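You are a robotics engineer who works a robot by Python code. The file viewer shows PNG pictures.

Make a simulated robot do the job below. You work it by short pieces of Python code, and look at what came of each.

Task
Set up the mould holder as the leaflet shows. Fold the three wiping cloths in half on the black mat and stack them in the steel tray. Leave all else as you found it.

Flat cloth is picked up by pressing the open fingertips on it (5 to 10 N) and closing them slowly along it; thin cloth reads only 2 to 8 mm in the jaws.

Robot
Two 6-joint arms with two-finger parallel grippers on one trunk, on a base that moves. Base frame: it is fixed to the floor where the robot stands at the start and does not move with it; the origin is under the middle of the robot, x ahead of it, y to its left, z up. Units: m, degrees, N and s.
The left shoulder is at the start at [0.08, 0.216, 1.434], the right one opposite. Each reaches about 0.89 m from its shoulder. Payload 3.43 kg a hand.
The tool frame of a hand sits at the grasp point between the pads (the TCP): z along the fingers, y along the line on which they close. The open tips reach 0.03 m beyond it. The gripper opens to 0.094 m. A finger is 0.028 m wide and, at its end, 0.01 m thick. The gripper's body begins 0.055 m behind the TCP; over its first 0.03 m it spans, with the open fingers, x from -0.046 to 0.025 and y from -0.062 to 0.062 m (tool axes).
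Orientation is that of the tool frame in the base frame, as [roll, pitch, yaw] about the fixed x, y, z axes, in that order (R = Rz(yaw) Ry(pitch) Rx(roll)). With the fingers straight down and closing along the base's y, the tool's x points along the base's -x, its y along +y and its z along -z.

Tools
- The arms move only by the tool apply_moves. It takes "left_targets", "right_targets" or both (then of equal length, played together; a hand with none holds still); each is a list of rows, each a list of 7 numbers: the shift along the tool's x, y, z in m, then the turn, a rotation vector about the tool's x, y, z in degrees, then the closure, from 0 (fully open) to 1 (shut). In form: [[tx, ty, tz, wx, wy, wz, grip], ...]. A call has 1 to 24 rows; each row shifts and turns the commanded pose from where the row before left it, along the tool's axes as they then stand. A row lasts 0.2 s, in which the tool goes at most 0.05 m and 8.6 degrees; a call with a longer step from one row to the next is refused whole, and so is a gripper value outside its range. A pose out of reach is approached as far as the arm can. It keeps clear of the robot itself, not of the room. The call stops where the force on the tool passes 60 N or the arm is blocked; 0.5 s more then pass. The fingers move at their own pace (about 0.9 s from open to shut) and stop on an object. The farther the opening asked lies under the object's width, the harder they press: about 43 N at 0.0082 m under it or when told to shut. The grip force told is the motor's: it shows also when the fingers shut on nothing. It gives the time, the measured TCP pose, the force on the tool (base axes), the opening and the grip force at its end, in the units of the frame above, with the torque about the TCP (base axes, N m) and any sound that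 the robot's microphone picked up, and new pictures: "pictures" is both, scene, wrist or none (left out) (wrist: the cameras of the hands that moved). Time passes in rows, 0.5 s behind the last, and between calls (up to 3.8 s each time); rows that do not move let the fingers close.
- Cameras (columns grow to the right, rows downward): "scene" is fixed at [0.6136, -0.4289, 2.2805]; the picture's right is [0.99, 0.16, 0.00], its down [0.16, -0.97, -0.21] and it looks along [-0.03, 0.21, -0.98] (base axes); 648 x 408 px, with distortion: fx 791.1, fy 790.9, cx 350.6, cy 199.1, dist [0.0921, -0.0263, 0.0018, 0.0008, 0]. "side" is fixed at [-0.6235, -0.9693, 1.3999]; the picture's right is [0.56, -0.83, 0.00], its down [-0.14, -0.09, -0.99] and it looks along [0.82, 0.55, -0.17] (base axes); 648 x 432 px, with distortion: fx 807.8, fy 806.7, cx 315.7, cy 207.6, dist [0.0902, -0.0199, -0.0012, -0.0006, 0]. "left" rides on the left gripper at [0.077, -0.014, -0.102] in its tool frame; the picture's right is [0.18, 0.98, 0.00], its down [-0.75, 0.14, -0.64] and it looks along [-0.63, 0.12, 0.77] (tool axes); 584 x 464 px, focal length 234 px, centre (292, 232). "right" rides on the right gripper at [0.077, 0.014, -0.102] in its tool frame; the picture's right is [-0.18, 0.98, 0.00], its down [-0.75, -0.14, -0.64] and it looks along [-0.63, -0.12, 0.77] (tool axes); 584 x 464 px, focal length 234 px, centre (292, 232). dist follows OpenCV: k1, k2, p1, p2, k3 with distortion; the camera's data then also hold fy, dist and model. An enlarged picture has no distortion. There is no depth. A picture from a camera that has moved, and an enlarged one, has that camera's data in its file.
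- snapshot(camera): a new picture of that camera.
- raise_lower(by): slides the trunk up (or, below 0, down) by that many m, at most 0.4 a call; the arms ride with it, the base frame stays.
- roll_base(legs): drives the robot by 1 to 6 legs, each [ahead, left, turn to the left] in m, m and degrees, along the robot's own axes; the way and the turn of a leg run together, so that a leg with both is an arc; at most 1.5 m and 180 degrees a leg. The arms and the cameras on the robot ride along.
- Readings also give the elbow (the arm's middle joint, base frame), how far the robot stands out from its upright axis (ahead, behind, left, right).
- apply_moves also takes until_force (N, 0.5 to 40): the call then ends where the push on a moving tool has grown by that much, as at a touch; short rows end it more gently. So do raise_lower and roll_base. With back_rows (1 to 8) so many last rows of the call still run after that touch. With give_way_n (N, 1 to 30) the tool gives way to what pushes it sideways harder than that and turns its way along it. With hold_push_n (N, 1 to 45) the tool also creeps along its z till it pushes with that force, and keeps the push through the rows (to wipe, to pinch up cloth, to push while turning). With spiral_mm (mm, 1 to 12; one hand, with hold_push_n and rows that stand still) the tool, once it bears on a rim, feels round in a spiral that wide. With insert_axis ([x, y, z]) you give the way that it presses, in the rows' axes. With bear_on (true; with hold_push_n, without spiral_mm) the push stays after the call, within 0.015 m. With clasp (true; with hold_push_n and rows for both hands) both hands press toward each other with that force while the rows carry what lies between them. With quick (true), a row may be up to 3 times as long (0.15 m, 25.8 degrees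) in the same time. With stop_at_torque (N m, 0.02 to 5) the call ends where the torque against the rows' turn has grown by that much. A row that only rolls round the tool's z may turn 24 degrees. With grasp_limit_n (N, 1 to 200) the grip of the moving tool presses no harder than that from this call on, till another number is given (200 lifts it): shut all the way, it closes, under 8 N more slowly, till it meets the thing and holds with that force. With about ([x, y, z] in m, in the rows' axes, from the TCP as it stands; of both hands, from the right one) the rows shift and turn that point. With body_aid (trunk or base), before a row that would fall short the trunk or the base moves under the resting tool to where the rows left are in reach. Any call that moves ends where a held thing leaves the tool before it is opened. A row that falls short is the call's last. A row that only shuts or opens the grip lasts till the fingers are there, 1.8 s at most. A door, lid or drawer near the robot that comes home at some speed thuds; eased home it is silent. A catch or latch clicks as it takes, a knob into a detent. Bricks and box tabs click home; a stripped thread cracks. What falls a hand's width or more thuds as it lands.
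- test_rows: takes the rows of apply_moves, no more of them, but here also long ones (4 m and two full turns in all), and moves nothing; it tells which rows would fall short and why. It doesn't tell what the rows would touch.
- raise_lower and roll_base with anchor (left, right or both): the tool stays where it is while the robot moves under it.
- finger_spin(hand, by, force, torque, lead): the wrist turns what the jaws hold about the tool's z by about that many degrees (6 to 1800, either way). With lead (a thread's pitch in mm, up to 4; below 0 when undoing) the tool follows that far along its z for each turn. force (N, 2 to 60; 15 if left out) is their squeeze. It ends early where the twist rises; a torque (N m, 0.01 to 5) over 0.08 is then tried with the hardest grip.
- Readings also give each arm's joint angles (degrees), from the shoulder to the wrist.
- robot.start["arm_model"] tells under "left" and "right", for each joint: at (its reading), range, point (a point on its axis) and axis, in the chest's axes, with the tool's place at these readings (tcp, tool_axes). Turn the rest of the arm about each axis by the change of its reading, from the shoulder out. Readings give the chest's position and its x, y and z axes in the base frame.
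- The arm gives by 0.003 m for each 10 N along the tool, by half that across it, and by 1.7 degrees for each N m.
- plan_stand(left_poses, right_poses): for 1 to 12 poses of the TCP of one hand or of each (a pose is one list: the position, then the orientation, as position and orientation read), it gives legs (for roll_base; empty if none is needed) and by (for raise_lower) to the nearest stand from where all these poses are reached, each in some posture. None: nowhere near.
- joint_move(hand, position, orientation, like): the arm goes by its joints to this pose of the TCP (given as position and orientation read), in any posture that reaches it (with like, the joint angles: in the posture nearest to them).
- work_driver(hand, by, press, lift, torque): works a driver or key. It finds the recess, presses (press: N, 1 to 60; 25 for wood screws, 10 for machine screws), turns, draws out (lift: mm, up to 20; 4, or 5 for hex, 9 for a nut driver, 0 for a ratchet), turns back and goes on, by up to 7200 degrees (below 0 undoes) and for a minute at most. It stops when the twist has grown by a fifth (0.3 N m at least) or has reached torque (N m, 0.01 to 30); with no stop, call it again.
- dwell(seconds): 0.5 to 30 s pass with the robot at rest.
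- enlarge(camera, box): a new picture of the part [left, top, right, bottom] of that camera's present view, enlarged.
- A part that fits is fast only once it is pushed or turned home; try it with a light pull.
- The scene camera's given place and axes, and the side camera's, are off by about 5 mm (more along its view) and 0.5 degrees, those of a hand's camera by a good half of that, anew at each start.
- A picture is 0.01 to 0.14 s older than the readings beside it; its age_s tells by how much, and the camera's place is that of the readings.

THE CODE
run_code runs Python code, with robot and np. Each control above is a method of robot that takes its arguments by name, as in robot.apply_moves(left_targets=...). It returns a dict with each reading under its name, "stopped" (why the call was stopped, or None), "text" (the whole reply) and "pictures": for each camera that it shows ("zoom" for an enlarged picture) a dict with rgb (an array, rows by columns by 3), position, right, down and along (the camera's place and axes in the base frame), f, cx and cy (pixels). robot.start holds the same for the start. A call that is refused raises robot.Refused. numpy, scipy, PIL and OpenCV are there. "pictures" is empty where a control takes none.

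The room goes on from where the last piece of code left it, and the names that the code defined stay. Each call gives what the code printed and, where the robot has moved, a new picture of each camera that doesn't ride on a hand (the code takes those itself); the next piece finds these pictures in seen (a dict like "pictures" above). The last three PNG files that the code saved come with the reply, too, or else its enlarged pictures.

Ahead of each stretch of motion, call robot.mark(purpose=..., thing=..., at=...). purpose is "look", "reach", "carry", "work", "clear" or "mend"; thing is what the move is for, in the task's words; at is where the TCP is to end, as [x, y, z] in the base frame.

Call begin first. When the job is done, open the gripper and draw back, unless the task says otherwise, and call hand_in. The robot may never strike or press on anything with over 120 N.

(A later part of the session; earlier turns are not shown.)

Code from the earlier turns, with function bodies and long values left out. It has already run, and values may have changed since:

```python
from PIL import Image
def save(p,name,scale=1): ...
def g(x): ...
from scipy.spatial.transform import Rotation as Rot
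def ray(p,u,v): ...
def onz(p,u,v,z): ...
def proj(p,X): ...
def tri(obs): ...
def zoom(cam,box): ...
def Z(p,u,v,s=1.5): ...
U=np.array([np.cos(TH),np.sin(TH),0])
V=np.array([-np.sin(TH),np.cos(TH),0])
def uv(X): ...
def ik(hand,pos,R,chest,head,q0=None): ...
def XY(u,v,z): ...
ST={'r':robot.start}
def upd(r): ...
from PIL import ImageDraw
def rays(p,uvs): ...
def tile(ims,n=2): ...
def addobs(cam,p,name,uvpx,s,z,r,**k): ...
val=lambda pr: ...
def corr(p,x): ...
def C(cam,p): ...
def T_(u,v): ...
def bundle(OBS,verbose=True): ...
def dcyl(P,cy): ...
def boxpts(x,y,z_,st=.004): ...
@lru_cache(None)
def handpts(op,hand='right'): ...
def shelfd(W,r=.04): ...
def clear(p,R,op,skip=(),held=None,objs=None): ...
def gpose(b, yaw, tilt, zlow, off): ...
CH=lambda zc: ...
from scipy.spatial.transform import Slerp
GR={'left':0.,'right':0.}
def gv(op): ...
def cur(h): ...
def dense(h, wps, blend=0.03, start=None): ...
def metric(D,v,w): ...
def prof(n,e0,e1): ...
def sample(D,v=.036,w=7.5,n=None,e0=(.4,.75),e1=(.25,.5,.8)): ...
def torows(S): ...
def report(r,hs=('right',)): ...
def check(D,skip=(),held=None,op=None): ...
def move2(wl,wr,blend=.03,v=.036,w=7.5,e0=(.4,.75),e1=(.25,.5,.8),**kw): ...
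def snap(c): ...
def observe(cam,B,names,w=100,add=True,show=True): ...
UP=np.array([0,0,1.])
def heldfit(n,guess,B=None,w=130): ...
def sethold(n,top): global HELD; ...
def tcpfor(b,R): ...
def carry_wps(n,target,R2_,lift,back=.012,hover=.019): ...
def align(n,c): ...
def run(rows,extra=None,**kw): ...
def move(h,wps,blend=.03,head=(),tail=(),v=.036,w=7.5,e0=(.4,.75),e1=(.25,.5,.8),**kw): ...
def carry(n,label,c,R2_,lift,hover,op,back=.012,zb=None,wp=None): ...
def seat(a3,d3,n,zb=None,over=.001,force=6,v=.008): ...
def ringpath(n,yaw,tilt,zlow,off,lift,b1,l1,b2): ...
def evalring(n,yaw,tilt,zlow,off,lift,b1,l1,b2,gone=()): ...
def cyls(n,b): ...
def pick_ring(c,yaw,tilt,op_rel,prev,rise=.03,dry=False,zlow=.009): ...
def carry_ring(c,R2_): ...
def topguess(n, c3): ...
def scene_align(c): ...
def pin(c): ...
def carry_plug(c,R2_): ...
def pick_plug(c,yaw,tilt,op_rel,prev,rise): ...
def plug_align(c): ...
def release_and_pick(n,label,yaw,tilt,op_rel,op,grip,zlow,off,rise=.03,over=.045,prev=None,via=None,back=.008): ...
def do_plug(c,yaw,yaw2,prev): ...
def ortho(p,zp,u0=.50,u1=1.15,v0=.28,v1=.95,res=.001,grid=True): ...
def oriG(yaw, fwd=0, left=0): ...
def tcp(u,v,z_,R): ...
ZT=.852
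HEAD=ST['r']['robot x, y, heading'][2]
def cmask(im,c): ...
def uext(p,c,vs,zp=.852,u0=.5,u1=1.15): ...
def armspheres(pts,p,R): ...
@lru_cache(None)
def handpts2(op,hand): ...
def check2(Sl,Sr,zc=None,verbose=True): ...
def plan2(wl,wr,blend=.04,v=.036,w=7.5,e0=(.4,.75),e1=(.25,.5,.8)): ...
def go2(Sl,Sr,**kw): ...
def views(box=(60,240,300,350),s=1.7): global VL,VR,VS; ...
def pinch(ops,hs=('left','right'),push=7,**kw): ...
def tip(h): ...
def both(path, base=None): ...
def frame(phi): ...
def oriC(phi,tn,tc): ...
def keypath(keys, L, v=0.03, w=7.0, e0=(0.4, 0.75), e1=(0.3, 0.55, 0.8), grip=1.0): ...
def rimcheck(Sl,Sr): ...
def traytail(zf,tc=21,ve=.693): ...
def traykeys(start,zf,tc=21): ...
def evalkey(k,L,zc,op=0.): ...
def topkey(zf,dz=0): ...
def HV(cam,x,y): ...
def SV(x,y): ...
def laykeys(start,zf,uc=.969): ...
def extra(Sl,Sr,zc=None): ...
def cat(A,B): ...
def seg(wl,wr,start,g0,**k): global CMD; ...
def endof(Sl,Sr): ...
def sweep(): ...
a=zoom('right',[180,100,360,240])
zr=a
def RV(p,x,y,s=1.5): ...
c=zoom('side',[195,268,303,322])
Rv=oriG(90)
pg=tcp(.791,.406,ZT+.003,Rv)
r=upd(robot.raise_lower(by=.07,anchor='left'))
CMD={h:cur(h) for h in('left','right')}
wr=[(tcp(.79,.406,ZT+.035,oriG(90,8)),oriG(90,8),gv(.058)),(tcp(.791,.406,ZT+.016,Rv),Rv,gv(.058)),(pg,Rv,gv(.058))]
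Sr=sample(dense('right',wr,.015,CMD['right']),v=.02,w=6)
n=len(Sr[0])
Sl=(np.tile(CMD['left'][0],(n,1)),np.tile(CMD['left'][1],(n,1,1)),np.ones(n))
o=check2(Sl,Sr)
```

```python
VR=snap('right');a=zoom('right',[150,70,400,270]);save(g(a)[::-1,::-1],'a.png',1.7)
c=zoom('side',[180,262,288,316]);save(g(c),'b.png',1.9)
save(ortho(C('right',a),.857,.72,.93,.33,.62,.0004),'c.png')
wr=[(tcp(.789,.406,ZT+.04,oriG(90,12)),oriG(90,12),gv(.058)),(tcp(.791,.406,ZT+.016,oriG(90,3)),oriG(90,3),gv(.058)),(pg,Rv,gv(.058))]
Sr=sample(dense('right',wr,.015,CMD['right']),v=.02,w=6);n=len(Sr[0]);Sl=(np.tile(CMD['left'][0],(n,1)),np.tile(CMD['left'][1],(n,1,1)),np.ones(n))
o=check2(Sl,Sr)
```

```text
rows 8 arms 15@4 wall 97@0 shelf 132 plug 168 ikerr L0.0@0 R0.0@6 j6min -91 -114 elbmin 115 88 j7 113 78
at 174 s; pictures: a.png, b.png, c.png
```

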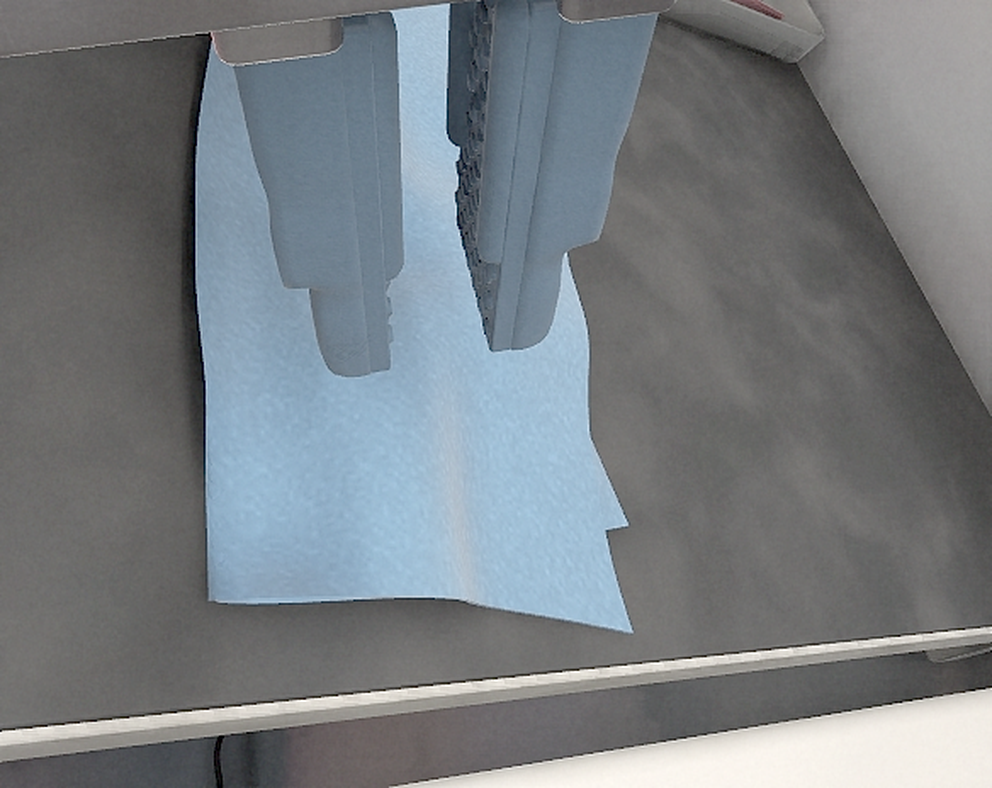

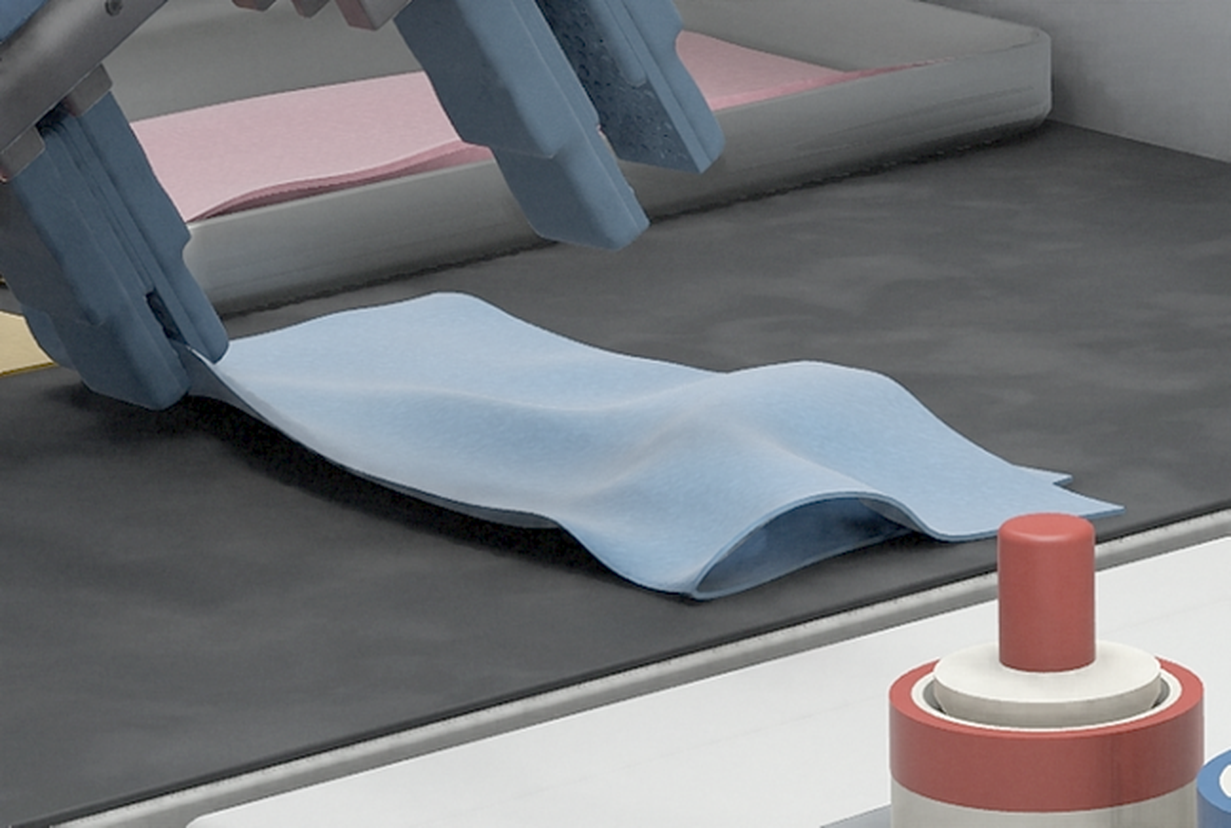

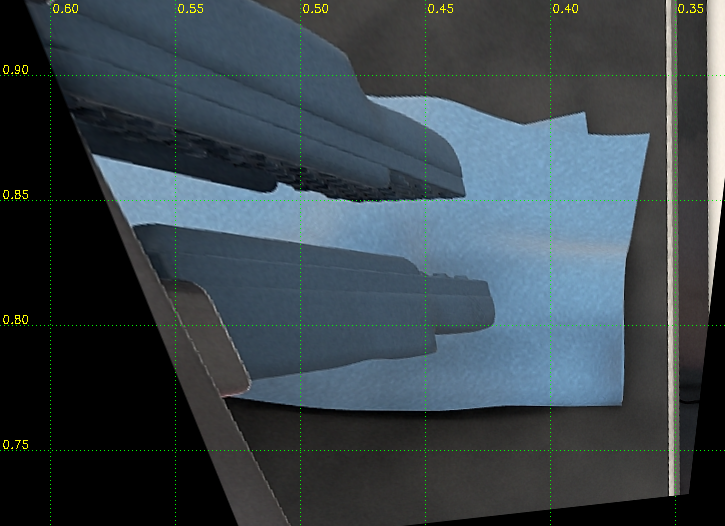

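```python
cc=C('side',c);ca=C('right',a)
# crease outline in the right camera: sample its near boundary
im=a['rgb'];m=cmask(np.ascontiguousarray(im),'blue');H_,W_=m.shape
pts=[]
for y in range(H_-1-int(600/1.7),H_-1-int(60/1.7),6):
    xs=np.where(m[y,int(W_-1-300/1.7):])[0]
    if len(xs): pts.append((int(W_-1-300/1.7)+xs.max()+.5,y))
D=rays(ca,np.array(pts));D/=np.linalg.norm(D,axis=1)[:,None]
for q in [(695,597),(650,587),(605,563),(558,525),(500,512),(430,497),(350,465),(280,425)]:
    o_,d_=ray(*Z(cc,*q,1.9));best=None
    for p_ in pts:
        X,e=tri([Z(cc,*q,1.9),(ca,*p_)])
        if best is None or e[0]<best[1][0]: best=(X,e)
    print(q,uv(best[0]),round(best[1][0],4))
print('mat',uv(tri([Z(cc,1124,510,1.9),(ca,583-((633+.5)/1.7-.5),463-((632+.5)/1.7-.5))])[0]))
```

```text
(695, 597) [0.7712 0.3728 0.8508] 0.0011
(650, 587) [0.7697 0.3834 0.8514] 0.0003
(605, 563) [0.7688 0.3974 0.8539] 0.0001
(558, 525) [0.7669 0.4109 0.8598] 0.0001
(500, 512) [0.7659 0.4287 0.8593] 0.0002
(430, 497) [0.7652 0.4516 0.8582] 0.0003
(350, 465) [0.7648 0.4788 0.86  ] 0.0003
(280, 425) [0.7668 0.5059 0.8633] 0.0003
mat [0.8845 0.3619 0.8492]
at 174 s; pictures: none, as the robot has not moved
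```

```python
for L_ in(.147,):
    for tnL,tcL,tnR,tcR in[(9,12,-40,6),(9,12,-42,9),(10,10,-42,8),(10,10,-44,10)]:
        print(L_,tnL,tcL,tnR,tcR,evalkey((.978,.785,.14,90,tnL,tcL,tnR,tcR),L_,1.238),evalkey((.978,.684,.022,90,tnL-3,tcL,tnR+2,tcR),L_,1.238))
for tnL,tcL,tnR,tcR in[(30,0,44,0),(30,-6,44,0),(22,-4,44,0),(18,0,44,0),(30,-6,30,4),(20,0,34,4)]:
    print(tnL,tcL,tnR,tcR,evalkey((.78,.4945,.012,0,tnL,tcL,tnR,tcR),.147,1.305,.02))
R=oriG(90,44);P=handpts2(.02,'right')@R.T+tcp(.78,.42,ZT+.012,R);print('body low',np.sort(P[P@U<.74][:,2])[0]-ZT)
```

```text
0.147 9 12 -40 6 (array([ 12.,  66.,  37.,  59.,  18., 124.,   0.,   0.]), 37, 31) (array([10., 55., 67., 79., 97., 25.,  0.,  0.]), 31, 47)
0.147 9 12 -42 9 (array([ 16.,  72.,  39.,  63.,  18., 123.,   0.,   0.]), 37, 40) (array([16., 62., 69., 85., 97., 23.,  0.,  0.]), 31, 51)
0.147 10 10 -42 8 (array([ 20.,  75.,  50.,  71.,  15., 124.,   0.,   0.]), 29, 38) (array([19., 65., 81., 96., 97., 23.,  0.,  0.]), 19, 50)
0.147 10 10 -44 10 (array([ 24.,  80.,  54.,  76.,  15., 123.,   0.,   0.]), 29, 42) (array([ 23.,  70.,  84., 102.,  97.,  22.,   0.,   0.]), 19, 52)
30 0 44 0 (array([ 6., 24., 60., 73., 97., 58.,  0.,  0.]), 115, 114)
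30 -6 44 0 (array([17., 38., 75., 88., 97., 57.,  0.,  0.]), 116, 114)
22 -4 44 0 (array([27., 47., 76., 91., 97., 57.,  0.,  0.]), 113, 114)
18 0 44 0 (array([25., 47., 71., 86., 97., 57.,  0.,  0.]), 109, 114)
30 -6 30 4 (array([19., 35., 82., 93., 97., 57.,  0.,  0.]), 116, 112)
20 0 34 4 (array([ 9., 32., 69., 82., 97., 57.,  0.,  0.]), 111, 113)
body low 0.021499475408103597
at 174 s; pictures: none, as the robot has not moved
```

```python
TN=42;GAP=.026;VS_=.421
Rs=oriG(90,TN);dn=np.array([np.cos(np.radians(TN)),np.sin(np.radians(TN))])
def tcpE(u_,z_,gap=GAP,v_=VS_): return tcp(u_+gap/2*dn[0],v_,z_+gap/2*dn[1],Rs)
tl=tip('left');Rl=oriC(0,24,-4)
wl=[(tcp(tl[0],tl[1],tl[2],Rl),Rl,1.)]
wr=[(tcpE(.752,.885),Rs,gv(GAP)),(tcpE(.754,.8605),Rs,gv(GAP))]
Sl,Sr=plan2(wl,wr,blend=.015,v=.02,w=6);o=check2(Sl,Sr);extra(Sl,Sr);assert o[:,1].min()>10 and o[:,5:7].max()<1
robot.mark(purpose='mend',thing='blue wiping cloth',at=tcpE(.783,.856).tolist())
r=go2(Sl,Sr)
r=move('right',[(tcpE(.755,.8535),Rs)],v=.003,e0=(),e1=(),until_force=5)
def Epos():
    p,R=cur('right');return uv(p+R[:,2]*.03+R[:,1]*ST['r']['right_opening']/2)
print('E',Epos())
a=zoom('right',[200,130,380,270]);save(g(a)[::-1,::-1],'a.png',1.7)
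c=zoom('side',[180,262,288,316]);save(g(c),'b.png',1.9)
```

```text
rows 7 arms 10@3 wall 97@7 shelf 210 plug 151 ikerr L0.0@6 R0.0@4 j6min -96 -102 elbmin 113 117 j7 113 78
arm to table 89, hand to shelf 186
Traceback (most recent call last):
  File "code79", line 8, in <module>
    Sl,Sr=plan2(wl,wr,blend=.015,v=.02,w=6);o=check2(Sl,Sr);extra(Sl,Sr);assert o[:,1].min()>10 and o[:,5:7].max()<1
                                                                                ^^^^^^^^^^^^^^^^^^^^^^^^^^^^^^^^^^^^
AssertionError
at 174 s; pictures: none, as the robot has not moved
```

```python
Sr=sample(dense('right',[(tcpE(.752,.885),Rs,gv(GAP)),(tcpE(.754,.8605),Rs,gv(GAP))],.015,CMD['right']),v=.02,w=6);n=len(Sr[0])
S3=sample(dense('left',wl,.01,CMD['left']),n=3,e0=(),e1=());idx=np.minimum(np.arange(n),3);Sl=tuple(x[idx] for x in S3)
o=check2(Sl,Sr);print(np.round(o[:,1]));assert o[:,1].min()>10 and o[:,5:7].max()<1
robot.mark(purpose='mend',thing='blue wiping cloth',at=tcpE(.783,.856).tolist())
r=go2(Sl,Sr)
r=move('right',[(tcpE(.755,.8535),Rs)],v=.003,e0=(),e1=(),until_force=5)
def Epos():
    p,R=cur('right');return uv(p+R[:,2]*.03+R[:,1]*ST['r']['right_opening']/2)
print('E',Epos())
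a=zoom('right',[200,130,380,270]);save(g(a)[::-1,::-1],'a.png',1.7)
c=zoom('side',[180,262,288,316]);save(g(c),'b.png',1.9)
```

```text
rows 7 arms 15@3 wall 97@3 shelf 210 plug 151 ikerr L0.0@3 R0.0@4 j6min -96 -102 elbmin 113 117 j7 113 78
[17. 18. 17. 15. 16. 21. 25. 27.]
left uv [0.7679 0.5707 0.8907] ori [-156.1, -3.8, -101.3] F [0.6, 0.2, -1.1] open 0.002 gf 43.1
right uv [0.7434 0.4215 0.8918] ori [-137.9, -0.2, -100.8] F [-0.2, 1.0, 1.5] open 0.0258 gf 0.0
t 175.8 chest z 1.3053 stopped: None ["left joints allow a turn about the tool's z of: [280.0, -60.0]", "right joints allow a turn about the tool's z of: [240.0, -100.0]"]
right off the aim by [-0.7065 -0.2302  3.207 ]
right uv [0.7439 0.4208 0.8877] ori [-137.7, -0.1, -100.8] F [-0.8, 0.6, 5.7] open 0.0258 gf 0.1
t 176.7 chest z 1.3054 stopped: None ["right joints allow a turn about the tool's z of: [240.0, -100.0]"]
E [0.7545 0.4208 0.8568]
at 177 s; pictures: scene, side, a.png, b.png
```

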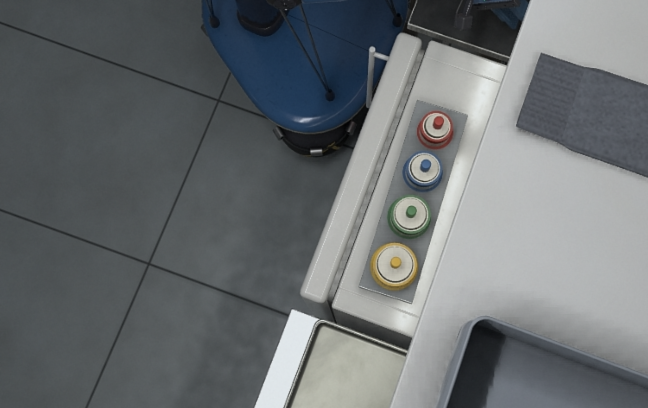

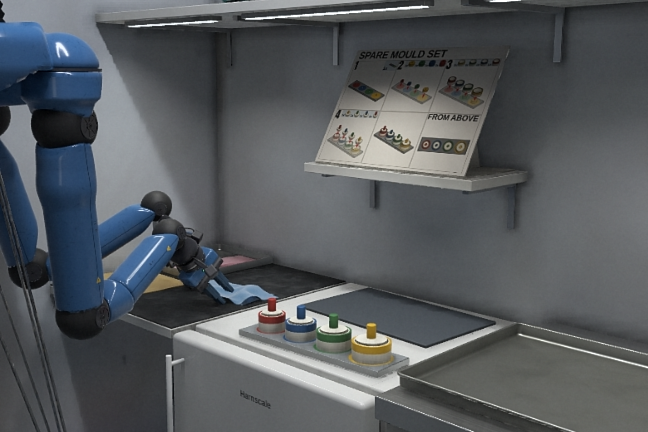

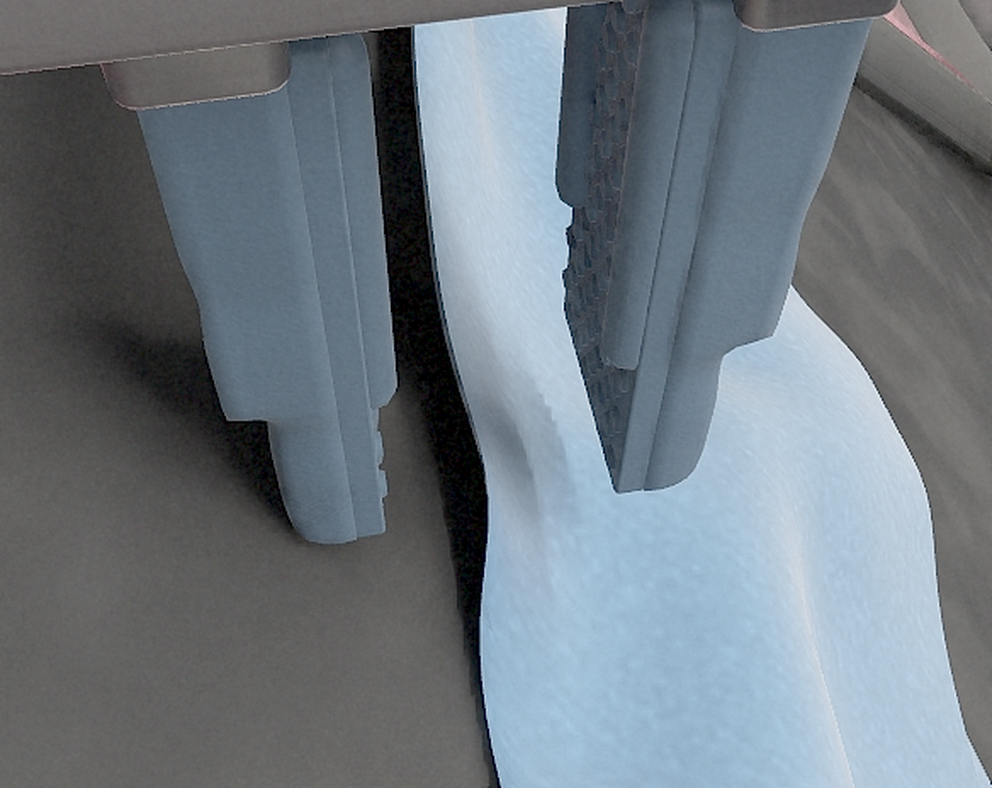

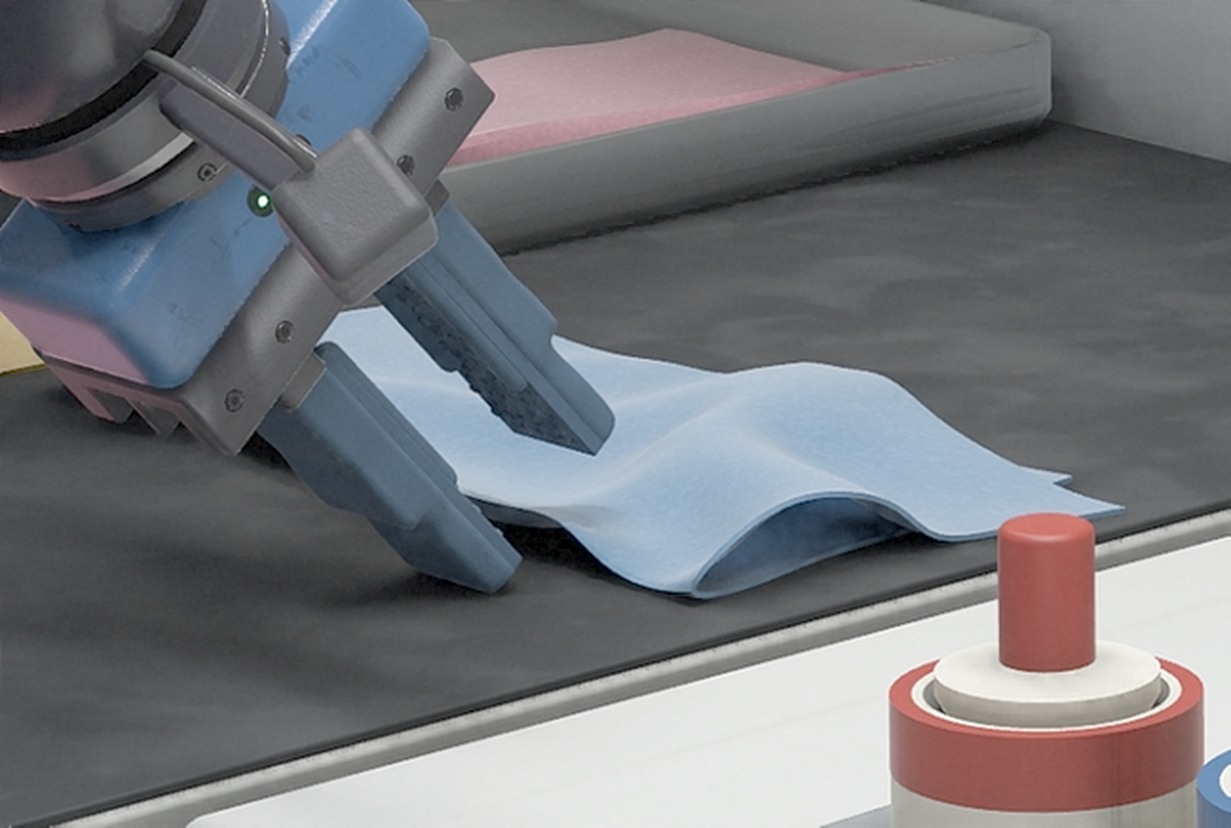

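```python
p,R=CMD['right']
r=move('right',[(p+U*.009+V*.003+UP*.0008,R),(p+U*.029+V*.003+UP*.001,R)],v=.006,blend=.004,e0=(.6,),e1=(.6,))
print('E',Epos())
a=zoom('right',[200,130,380,270]);save(g(a)[::-1,::-1],'a.png',1.7)
c=zoom('side',[180,262,288,316]);save(g(c),'b.png',1.9)
```

```text
right uv [0.7716 0.4242 0.8878] ori [-138.2, -0.1, -100.7] F [-6.4, 2.9, 7.4] open 0.0258 gf 0.0
t 178.3 chest z 1.3053 stopped: None ["right joints allow a turn about the tool's z of: [240.0, -100.0]"]
E [0.782  0.4242 0.8568]
at 178 s; pictures: scene, side, a.png, b.png
```

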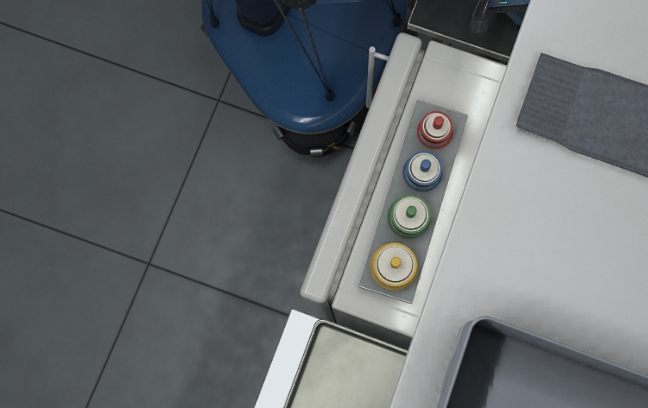

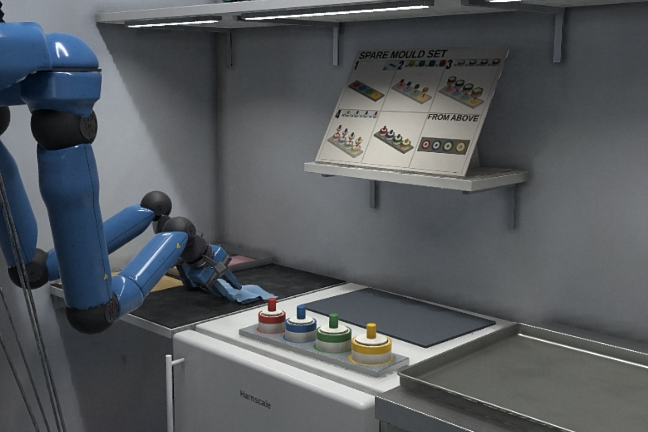

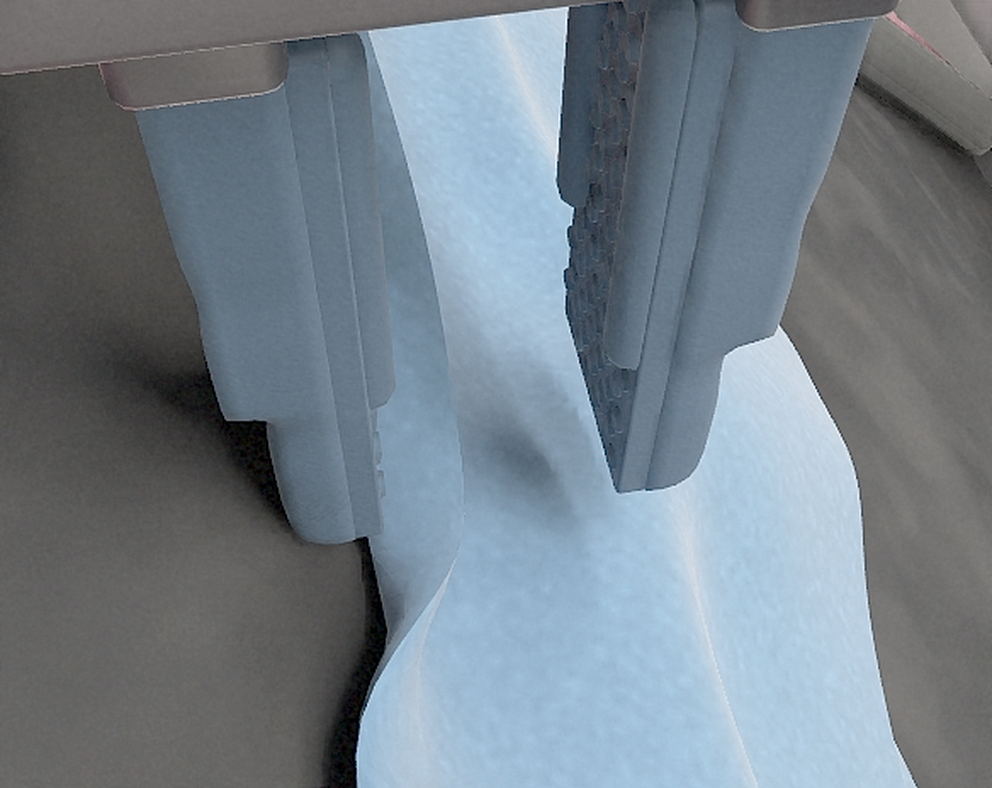

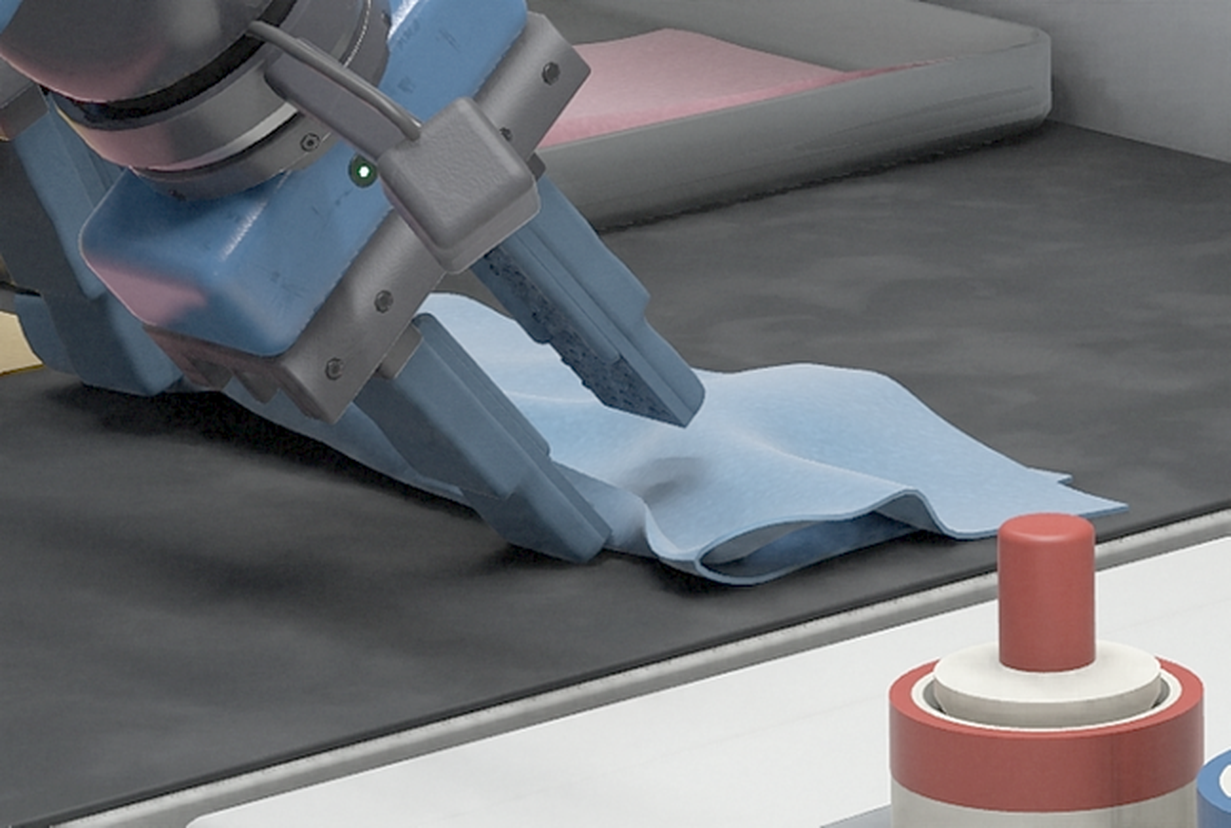

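```python
cc=C('side',c);ca=C('right',a)
P=np.array([(385,70),(410,160),(432,260),(452,370),(462,480),(457,555),(435,600),(400,640)],float)
Pi=np.vstack([np.linspace(P[i],P[i+1],12) for i in range(len(P)-1)])
for q in [(560,462),(600,480),(636,496),(648,520),(658,548)]:
    best=min((tri([Z(cc,*q,1.9),(ca,583-((x+.5)/1.7-.5),463-((y+.5)/1.7-.5))]) for x,y in Pi),key=lambda t:t[1][0]);print(q,uv(best[0]),round(best[1][0],4))
print(tip('left'),evalkey((.785,.496,.01,0,24,-4,33,2),.144,1.305,.02),evalkey((.785,.496,.01,0,20,-5,33,2),.144,1.305,.02))
```

```text
(560, 462) [0.7882 0.4359 0.8646] 0.0001
(600, 480) [0.7892 0.4239 0.8627] 0.0
(636, 496) [0.7844 0.406  0.8636] 0.0001
(648, 520) [0.7893 0.4081 0.857 ] 0.0
(658, 548) [0.8067 0.426  0.8437] 0.0
[0.7792 0.569  0.8639] (array([10., 28., 70., 82., 97., 55.,  0.,  0.]), 112, 111) (array([14., 35., 75., 87., 97., 55.,  0.,  0.]), 110, 111)
at 178 s; pictures: none, as the robot has not moved
```

```python
l,t=int(560/1.9*1),int(420/1.9)
crop=c['rgb'][215:325,255:425].astype(float);crop=np.clip((crop-crop.min())/(crop.max()-crop.min()),0,1)
im=Image.fromarray((255*crop**1.0).astype(np.uint8)).resize((170*7,110*7),Image.BICUBIC);d=ImageDraw.Draw(im)
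# for each plane v, the right camera's outline of the fold's top, drawn into the side view for several heights
for z_,col in((.864,(255,0,0)),(.869,(255,255,0)),(.874,(0,255,0))):
    X=np.array([onz(ca,583-((x+.5)/1.7-.5),463-((y+.5)/1.7-.5),z_) for x,y in Pi[::3]]);q=proj(cc,X)
    for w_ in q: x,y=(w_[0]-255+.5)*7,(w_[1]-215+.5)*7;d.ellipse([x-2,y-2,x+2,y+2],fill=col)
    k=np.argmin(np.abs(X@V-.424));print(z_,uv(X[k]))
im.save('a.png')
```

```text
0.864 [0.7878 0.4228 0.864 ]
0.869 [0.7829 0.4227 0.869 ]
0.874 [0.7781 0.425  0.874 ]
at 178 s; pictures: a.png
```

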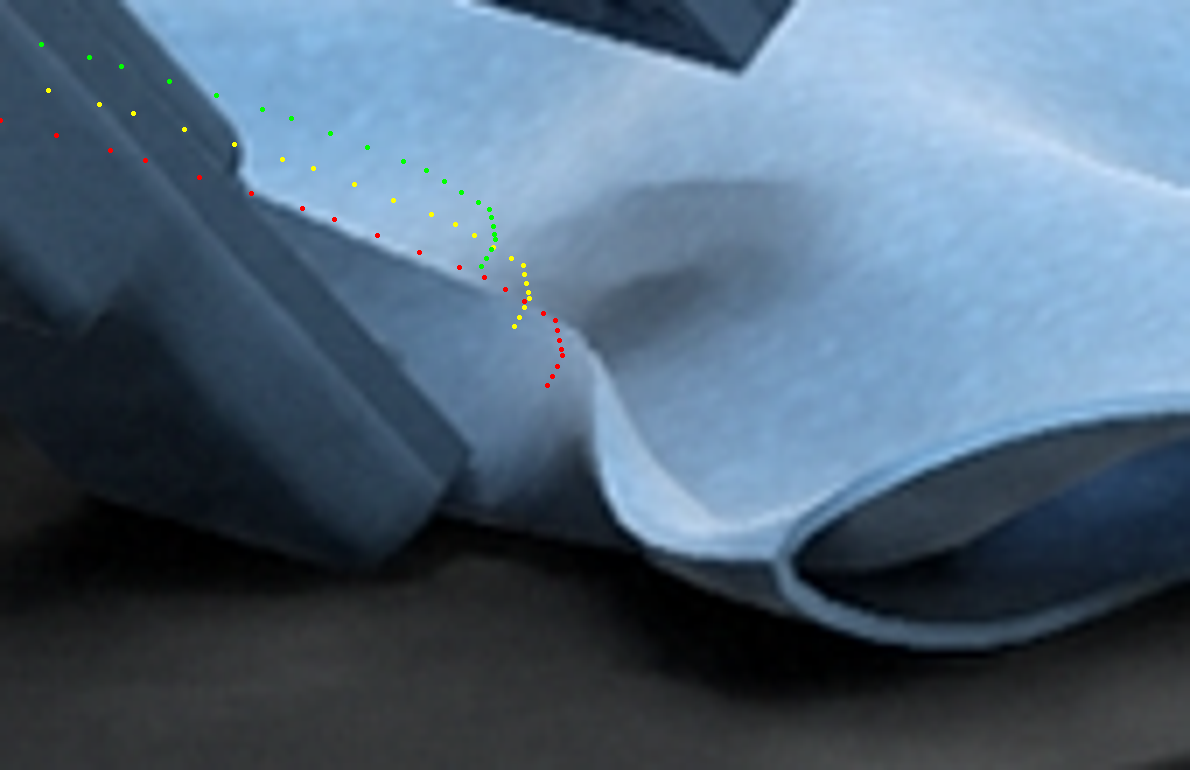

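```python
import types
names=[k for k,v in globals().items() if isinstance(v,types.FunctionType)]
print(names)
views()
print(ST['r']['text'])
```

```text
['save', 'g', 'least_squares', 'ray', 'onz', 'proj', 'tri', 'zoom', 'Z', 'uv', 'onplane', 'fk', 'Rz', 'ik', 'XY', 'ori', 'upd', 'leg_to', 'map_coordinates', 'gaussian_filter', 'zoomat', 'circ', 'edges', 'rays', 'backz', 'fitc', 'draw', 'tile', 'sat', 'poseof', 'addobs', 'val', 'corr', 'C', 'T_', 'bundle', 'cyls', 'dcyl', 'boxpts', 'lru_cache', 'shelfd', 'clear', 'gpose', 'CH', 'pin', 'chk', 'gv', 'cur', 'dense', 'metric', 'prof', 'sample', 'torows', 'report', 'check', 'run', 'move', 'move2', 'snap', 'observe', 'heldfit', 'sethold', 'tcpfor', 'carry_wps', 'align', 'seat', 'release_and_pick', 'carry', 'ringpath', 'evalring', 'pick_ring', 'carry_ring', 'scene_align', 'topguess', 'pick_plug', 'carry_plug', 'plug_align', 'do_plug', 'ortho', 'oriG', 'tcp', 'cmask', 'uext', 'armspheres', 'check2', 'plan2', 'go2', 'views', 'pinch', 'tip', 'both', 'frame', 'oriC', 'keypath', 'rimcheck', 'traykeys', 'traytail', 'evalkey', 'topkey', 'laykeys', 'HV', 'SV', 'extra', 'cat', 'seg', 'endof', 'sweep', 'RV', 'tcpE', 'Epos']
t: 178.3
left_position: [0.8619, 0.414, 0.8913]
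left_orientation: [-156.1, -3.8, -101.3]
left_contact_force: [-1.2, -0.1, -2.0]
left_moment: [-0.1, -0.14, -0.06]
left_opening: 0.002
left_grip_force: 43.3
left_joint angles: [-17.6, 6.6, 0.0, 113.7, -5.7, -96.8, 111.3]
left_elbow: [0.54, 0.605, 0.95]
right_position: [0.8384, 0.2692, 0.8878]
right_orientation: [-138.2, -0.1, -100.7]
right_contact_force: [-6.4, 2.9, 7.4]
right_moment: [-0.01, 0.19, -0.18]
right_opening: 0.0258
right_grip_force: 0.0
right_joint angles: [-25.9, 2.0, 0.0, 112.0, -14.1, -74.6, -70.7]
right_elbow: [0.404, 0.242, 0.945]
right joints allow a turn about the tool's z of: [240.0, -100.0]
trunk travel left (down, up): [-0.637, 0.203]
robot x, y, heading: [0.3361, 0.465, -16.0]
stands out: [0.57, 0.35, 0.35, 0.37]
chest position: [0.3369, 0.4635, 1.3053]
chest axes: [[0.961, -0.2765, 0.001], [0.2765, 0.961, 0.0], [-0.001, 0.0003, 1.0]]
stops so far: 1
at 178 s; pictures: a.png, b.png
```

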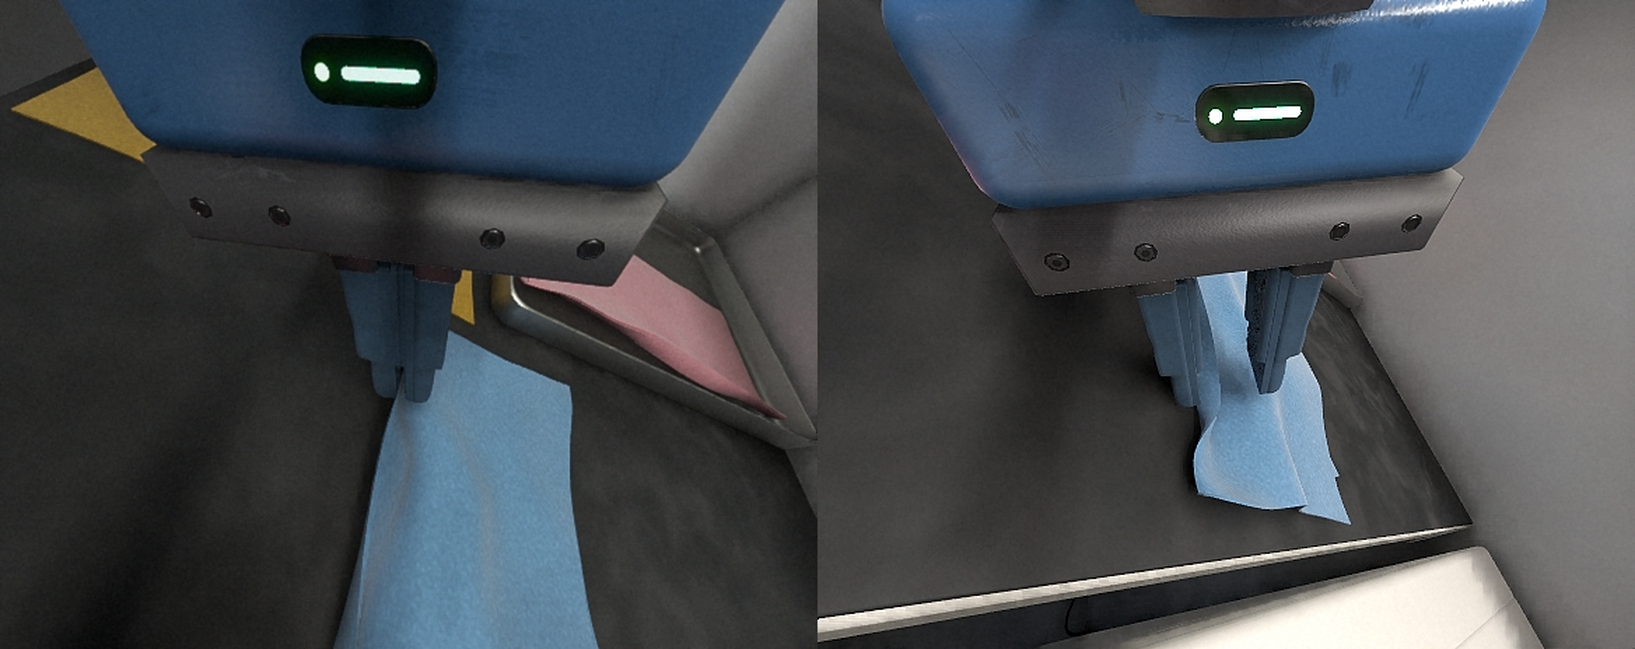

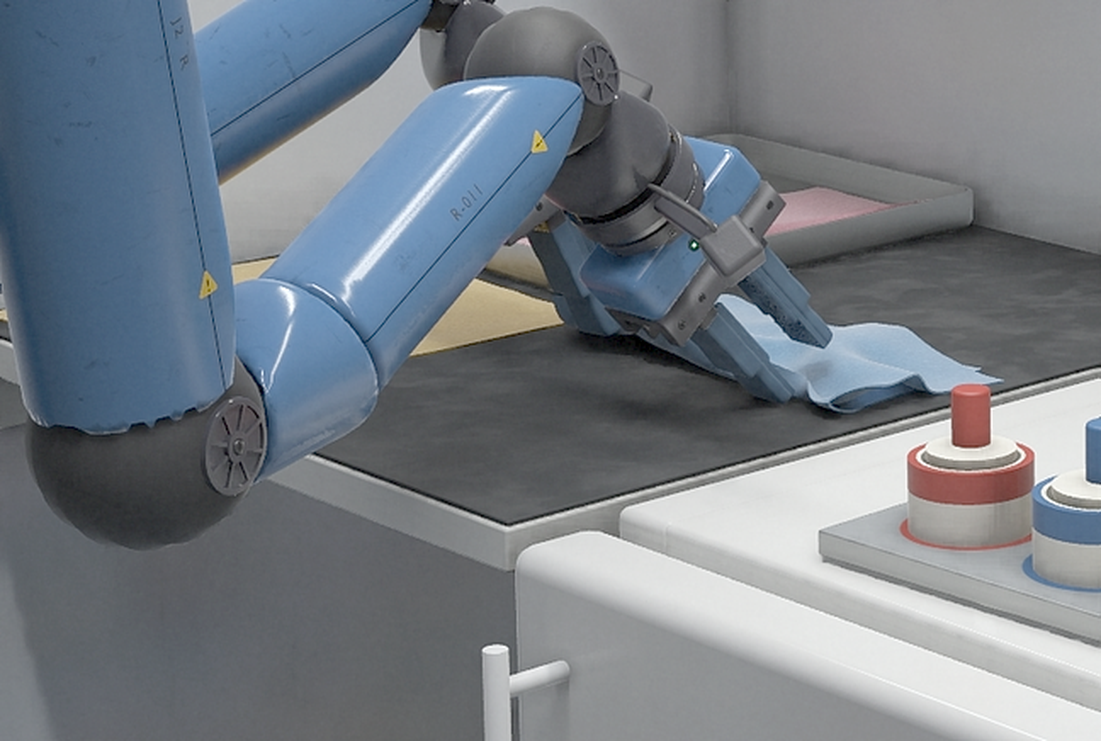

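```python
zr=zoom('right',[215,80,365,230]);save(g(zr)[::-1,::-1],'a.png',1.5)
zs=zoom('side',[205,290,275,335]);save(g(zs),'b.png',1.6)
print(Epos(),tip('left'),tip('right'),uv(CMD['right'][0]),uv(cur('right')[0]),GR)
for tnR in (42,33,25,15,5,0):
  for tcR in (0,3):
    ch=np.array(ST['r']['chest position'],float)
    R=oriC(0,tnR,tcR);E=XY(.782,.424,.8555);p=E-R[:,2]*.03-R[:,1]*.013
    pl,Rl=CMD['left']
    Sl=(np.array([pl]),np.array([Rl]),np.array([1.]));Sr=(np.array([p]),np.array([R]),np.array([gv(.026)]))
    print(tnR,tcR,end=' ');o=check2(Sl,Sr)
```

```text
[0.782  0.4242 0.8568] [0.7792 0.569  0.8639] [0.7916 0.4243 0.8654] [0.7725 0.4239 0.8884] [0.7716 0.4242 0.8878] {'left': 1.0, 'right': 0.7234042553191489}
42 0 rows 0 arms 10@0 wall 97@0 shelf 272 plug 152 ikerr L0.0@0 R0.0@0 j6min -96 -74 elbmin 113 112 j7 112 70
42 3 rows 0 arms 13@0 wall 97@0 shelf 269 plug 148 ikerr L0.0@0 R0.0@0 j6min -96 -73 elbmin 113 112 j7 112 70
33 0 rows 0 arms 6@0 wall 97@0 shelf 247 plug 157 ikerr L0.0@0 R0.0@0 j6min -96 -85 elbmin 113 109 j7 112 73
33 3 rows 0 arms 12@0 wall 97@0 shelf 243 plug 151 ikerr L0.0@0 R0.0@0 j6min -96 -84 elbmin 113 110 j7 112 73
25 0 rows 0 arms 6@0 wall 97@0 shelf 219 plug 162 ikerr L0.0@0 R0.0@0 j6min -96 -94 elbmin 113 106 j7 112 74
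25 3 rows 0 arms 12@0 wall 97@0 shelf 213 plug 156 ikerr L0.0@0 R0.0@0 j6min -96 -93 elbmin 113 106 j7 112 74
15 0 rows 0 arms 6@0 wall 97@0 shelf 184 plug 170 ikerr L0.0@0 R0.0@0 j6min -96 -103 elbmin 113 99 j7 112 75
15 3 rows 0 arms 12@0 wall 97@0 shelf 178 plug 163 ikerr L0.0@0 R0.0@0 j6min -96 -102 elbmin 113 100 j7 112 75
5 0 rows 0 arms 6@0 wall 97@0 shelf 154 plug 179 ikerr L0.0@0 R0.0@0 j6min -96 -110 elbmin 113 90 j7 112 76
5 3 rows 0 arms 13@0 wall 97@0 shelf 146 plug 172 ikerr L0.0@0 R0.0@0 j6min -96 -109 elbmin 113 91 j7 112 76
0 0 rows 0 arms 16@0 wall 97@0 shelf 141 plug 184 ikerr L0.0@0 R0.0@0 j6min -96 -113 elbmin 113 85 j7 112 76
0 3 rows 0 arms 20@0 wall 97@0 shelf 133 plug 177 ikerr L0.0@0 R0.0@0 j6min -96 -112 elbmin 113 86 j7 112 76
at 178 s; pictures: a.png, b.png
```

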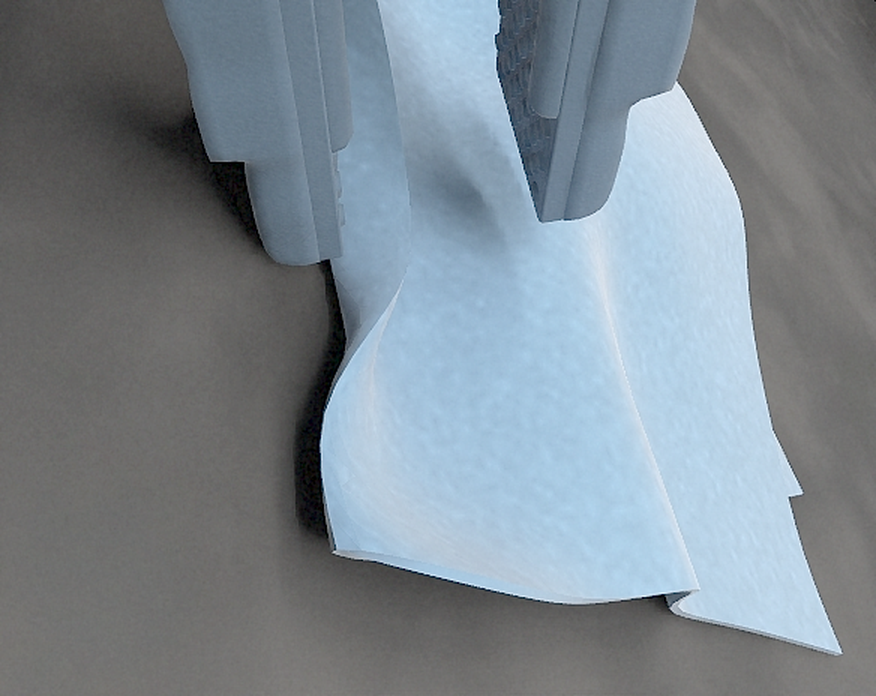

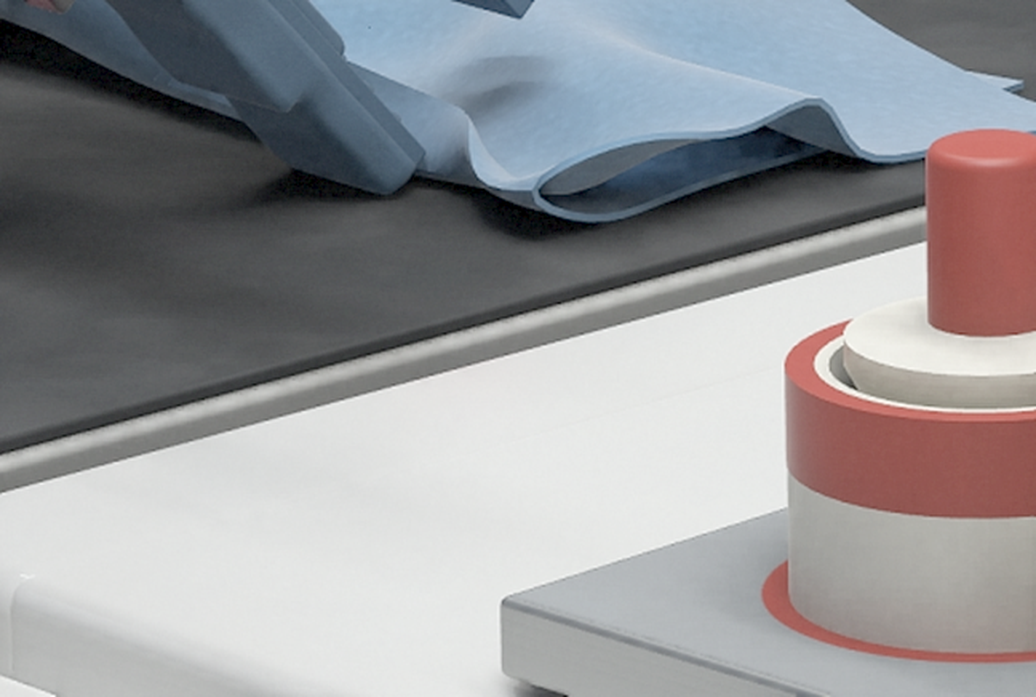

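```python
pl,Rl=CMD['left'];tl=pl+Rl[:,2]*.03
Rl2=oriC(0,22,-6)
p0,R0=CMD['right'];E0=p0+R0[:,2]*.03+R0[:,1]*.013;print(uv(E0))
n=7;fr=np.r_[0,np.cumsum(prof(n,(.5,.8),(.4,.7)))];fr/=fr[-1]
Pr=[];Rr=[];Gr=[];Pl=[];RL=[]
for f in fr:
    th=42+(10-42)*f;R=oriC(0,th,2*min(1,2*f));
    R=Rot.from_rotvec((1-f)*Rot.from_matrix(R0@oriC(0,42,0).T).as_rotvec()).as_matrix()@R
    E=E0+U*.0072*(np.cos(np.radians(th))-np.cos(np.radians(42)))+UP*(.0072*(np.sin(np.radians(th))-np.sin(np.radians(42)))+.0012*min(1,3*f))
    Pr.append(E-R[:,2]*.03-R[:,1]*.013);Rr.append(R);Gr.append(GR['right'])
    R=Slerp([0,1],Rot.from_matrix([Rl,Rl2]))(min(1,1.6*f)).as_matrix();RL.append(R);Pl.append(tl+(U*.008+UP*.001)*f-R[:,2]*.03)
Sl=(np.array(Pl),np.array(RL),np.ones(n+1));Sr=(np.array(Pr),np.array(Rr),np.array(Gr))
o=check2(Sl,Sr);print(o[:,1].round(),np.round(torows(Sr),4))
if o[:,1].min()>8:
    robot.mark(purpose='mend',thing='blue wiping cloth',at=[float(x) for x in Pr[-1]])
    r=go2(Sl,Sr);print(Epos())
    views()
    zr=zoom('right',[215,80,365,230]);zs=zoom('side',[205,290,275,335]);save(tile([g(zr)[::-1,::-1],g(zs)]),'c.png',1.3)
```

```text
[0.783  0.4239 0.8575]
rows 7 arms 7@1 wall 97@7 shelf 162 plug 153 ikerr L0.0@3 R0.0@7 j6min -98 -106 elbmin 111 95 j7 112 75
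[ 9.  7.  9. 12. 14. 14. 15. 15.] [[ 0.0002 -0.0018  0.0008 -2.9774 -0.2747  0.2629  0.7234]
 [ 0.0003 -0.0028  0.0014 -4.7657 -0.4668  0.3903  0.7234]
 [ 0.0004 -0.0032  0.002  -5.9595 -0.6263  0.4319  0.7234]
 [ 0.0002 -0.003   0.0023 -5.9541 -0.2658  0.1744  0.7234]
 [ 0.     -0.003   0.0023 -5.9494 -0.0029  0.0473  0.7234]
 [ 0.     -0.0021  0.0015 -4.1644 -0.0049  0.0328  0.7234]
 [ 0.     -0.0012  0.0009 -2.3796 -0.0039  0.0185  0.7234]]
at 178 s; pictures: none, as the robot has not moved
```

```python
Pr=[];Rr=[];Gr=[];Pl=[];RL=[]
for f in fr:
    th=42+(10-42)*f;R=oriC(0,th,2*min(1,5*f));
    R=Rot.from_rotvec((1-f)*Rot.from_matrix(R0@oriC(0,42,0).T).as_rotvec()).as_matrix()@R
    E=E0+U*.0072*(np.cos(np.radians(th))-np.cos(np.radians(42)))+UP*(.0072*(np.sin(np.radians(th))-np.sin(np.radians(42)))+.0012*min(1,3*f))
    Pr.append(E-R[:,2]*.03-R[:,1]*.013);Rr.append(R);Gr.append(GR['right'])
    R=Slerp([0,1],Rot.from_matrix([Rl,Rl2]))(min(1,4*f)).as_matrix();RL.append(R);Pl.append(tl+(U*.008+UP*.001)*f-R[:,2]*.03)
Sl=(np.array(Pl),np.array(RL),np.ones(n+1));Sr=(np.array(Pr),np.array(Rr),np.array(Gr))
o=check2(Sl,Sr);print(o[:,1].round())
if o[:,1].min()>8:
    robot.mark(purpose='mend',thing='blue wiping cloth',at=[float(x) for x in Pr[-1]])
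    r=go2(Sl,Sr);print(Epos())
    views()
    zr=zoom('right',[215,80,365,230]);zs=zoom('side',[205,290,275,335]);save(tile([g(zr)[::-1,::-1],g(zs)]),'c.png',1.3)
```

```text
rows 7 arms 9@0 wall 97@7 shelf 162 plug 152 ikerr L0.0@1 R0.0@7 j6min -98 -106 elbmin 111 95 j7 112 75
[ 9.  9. 14. 15. 14. 14. 15. 15.]
left uv [0.7771 0.5714 0.8922] ori [-157.9, -5.8, -101.3] F [-1.1, 1.6, 0.2] open 0.002 gf 43.0
right uv [0.7932 0.4233 0.8854] ori [-170.1, 1.8, -101.3] F [-1.0, 0.2, 2.7] open 0.0258 gf 0.1
t 180.3 chest z 1.3053 stopped: None ["left joints allow a turn about the tool's z of: [280.0, -60.0]", "right joints allow a turn about the tool's z of: [240.0, -90.0]"]
[0.7857 0.4244 0.8536]
at 180 s; pictures: scene, side, a.png, b.png, c.png
```

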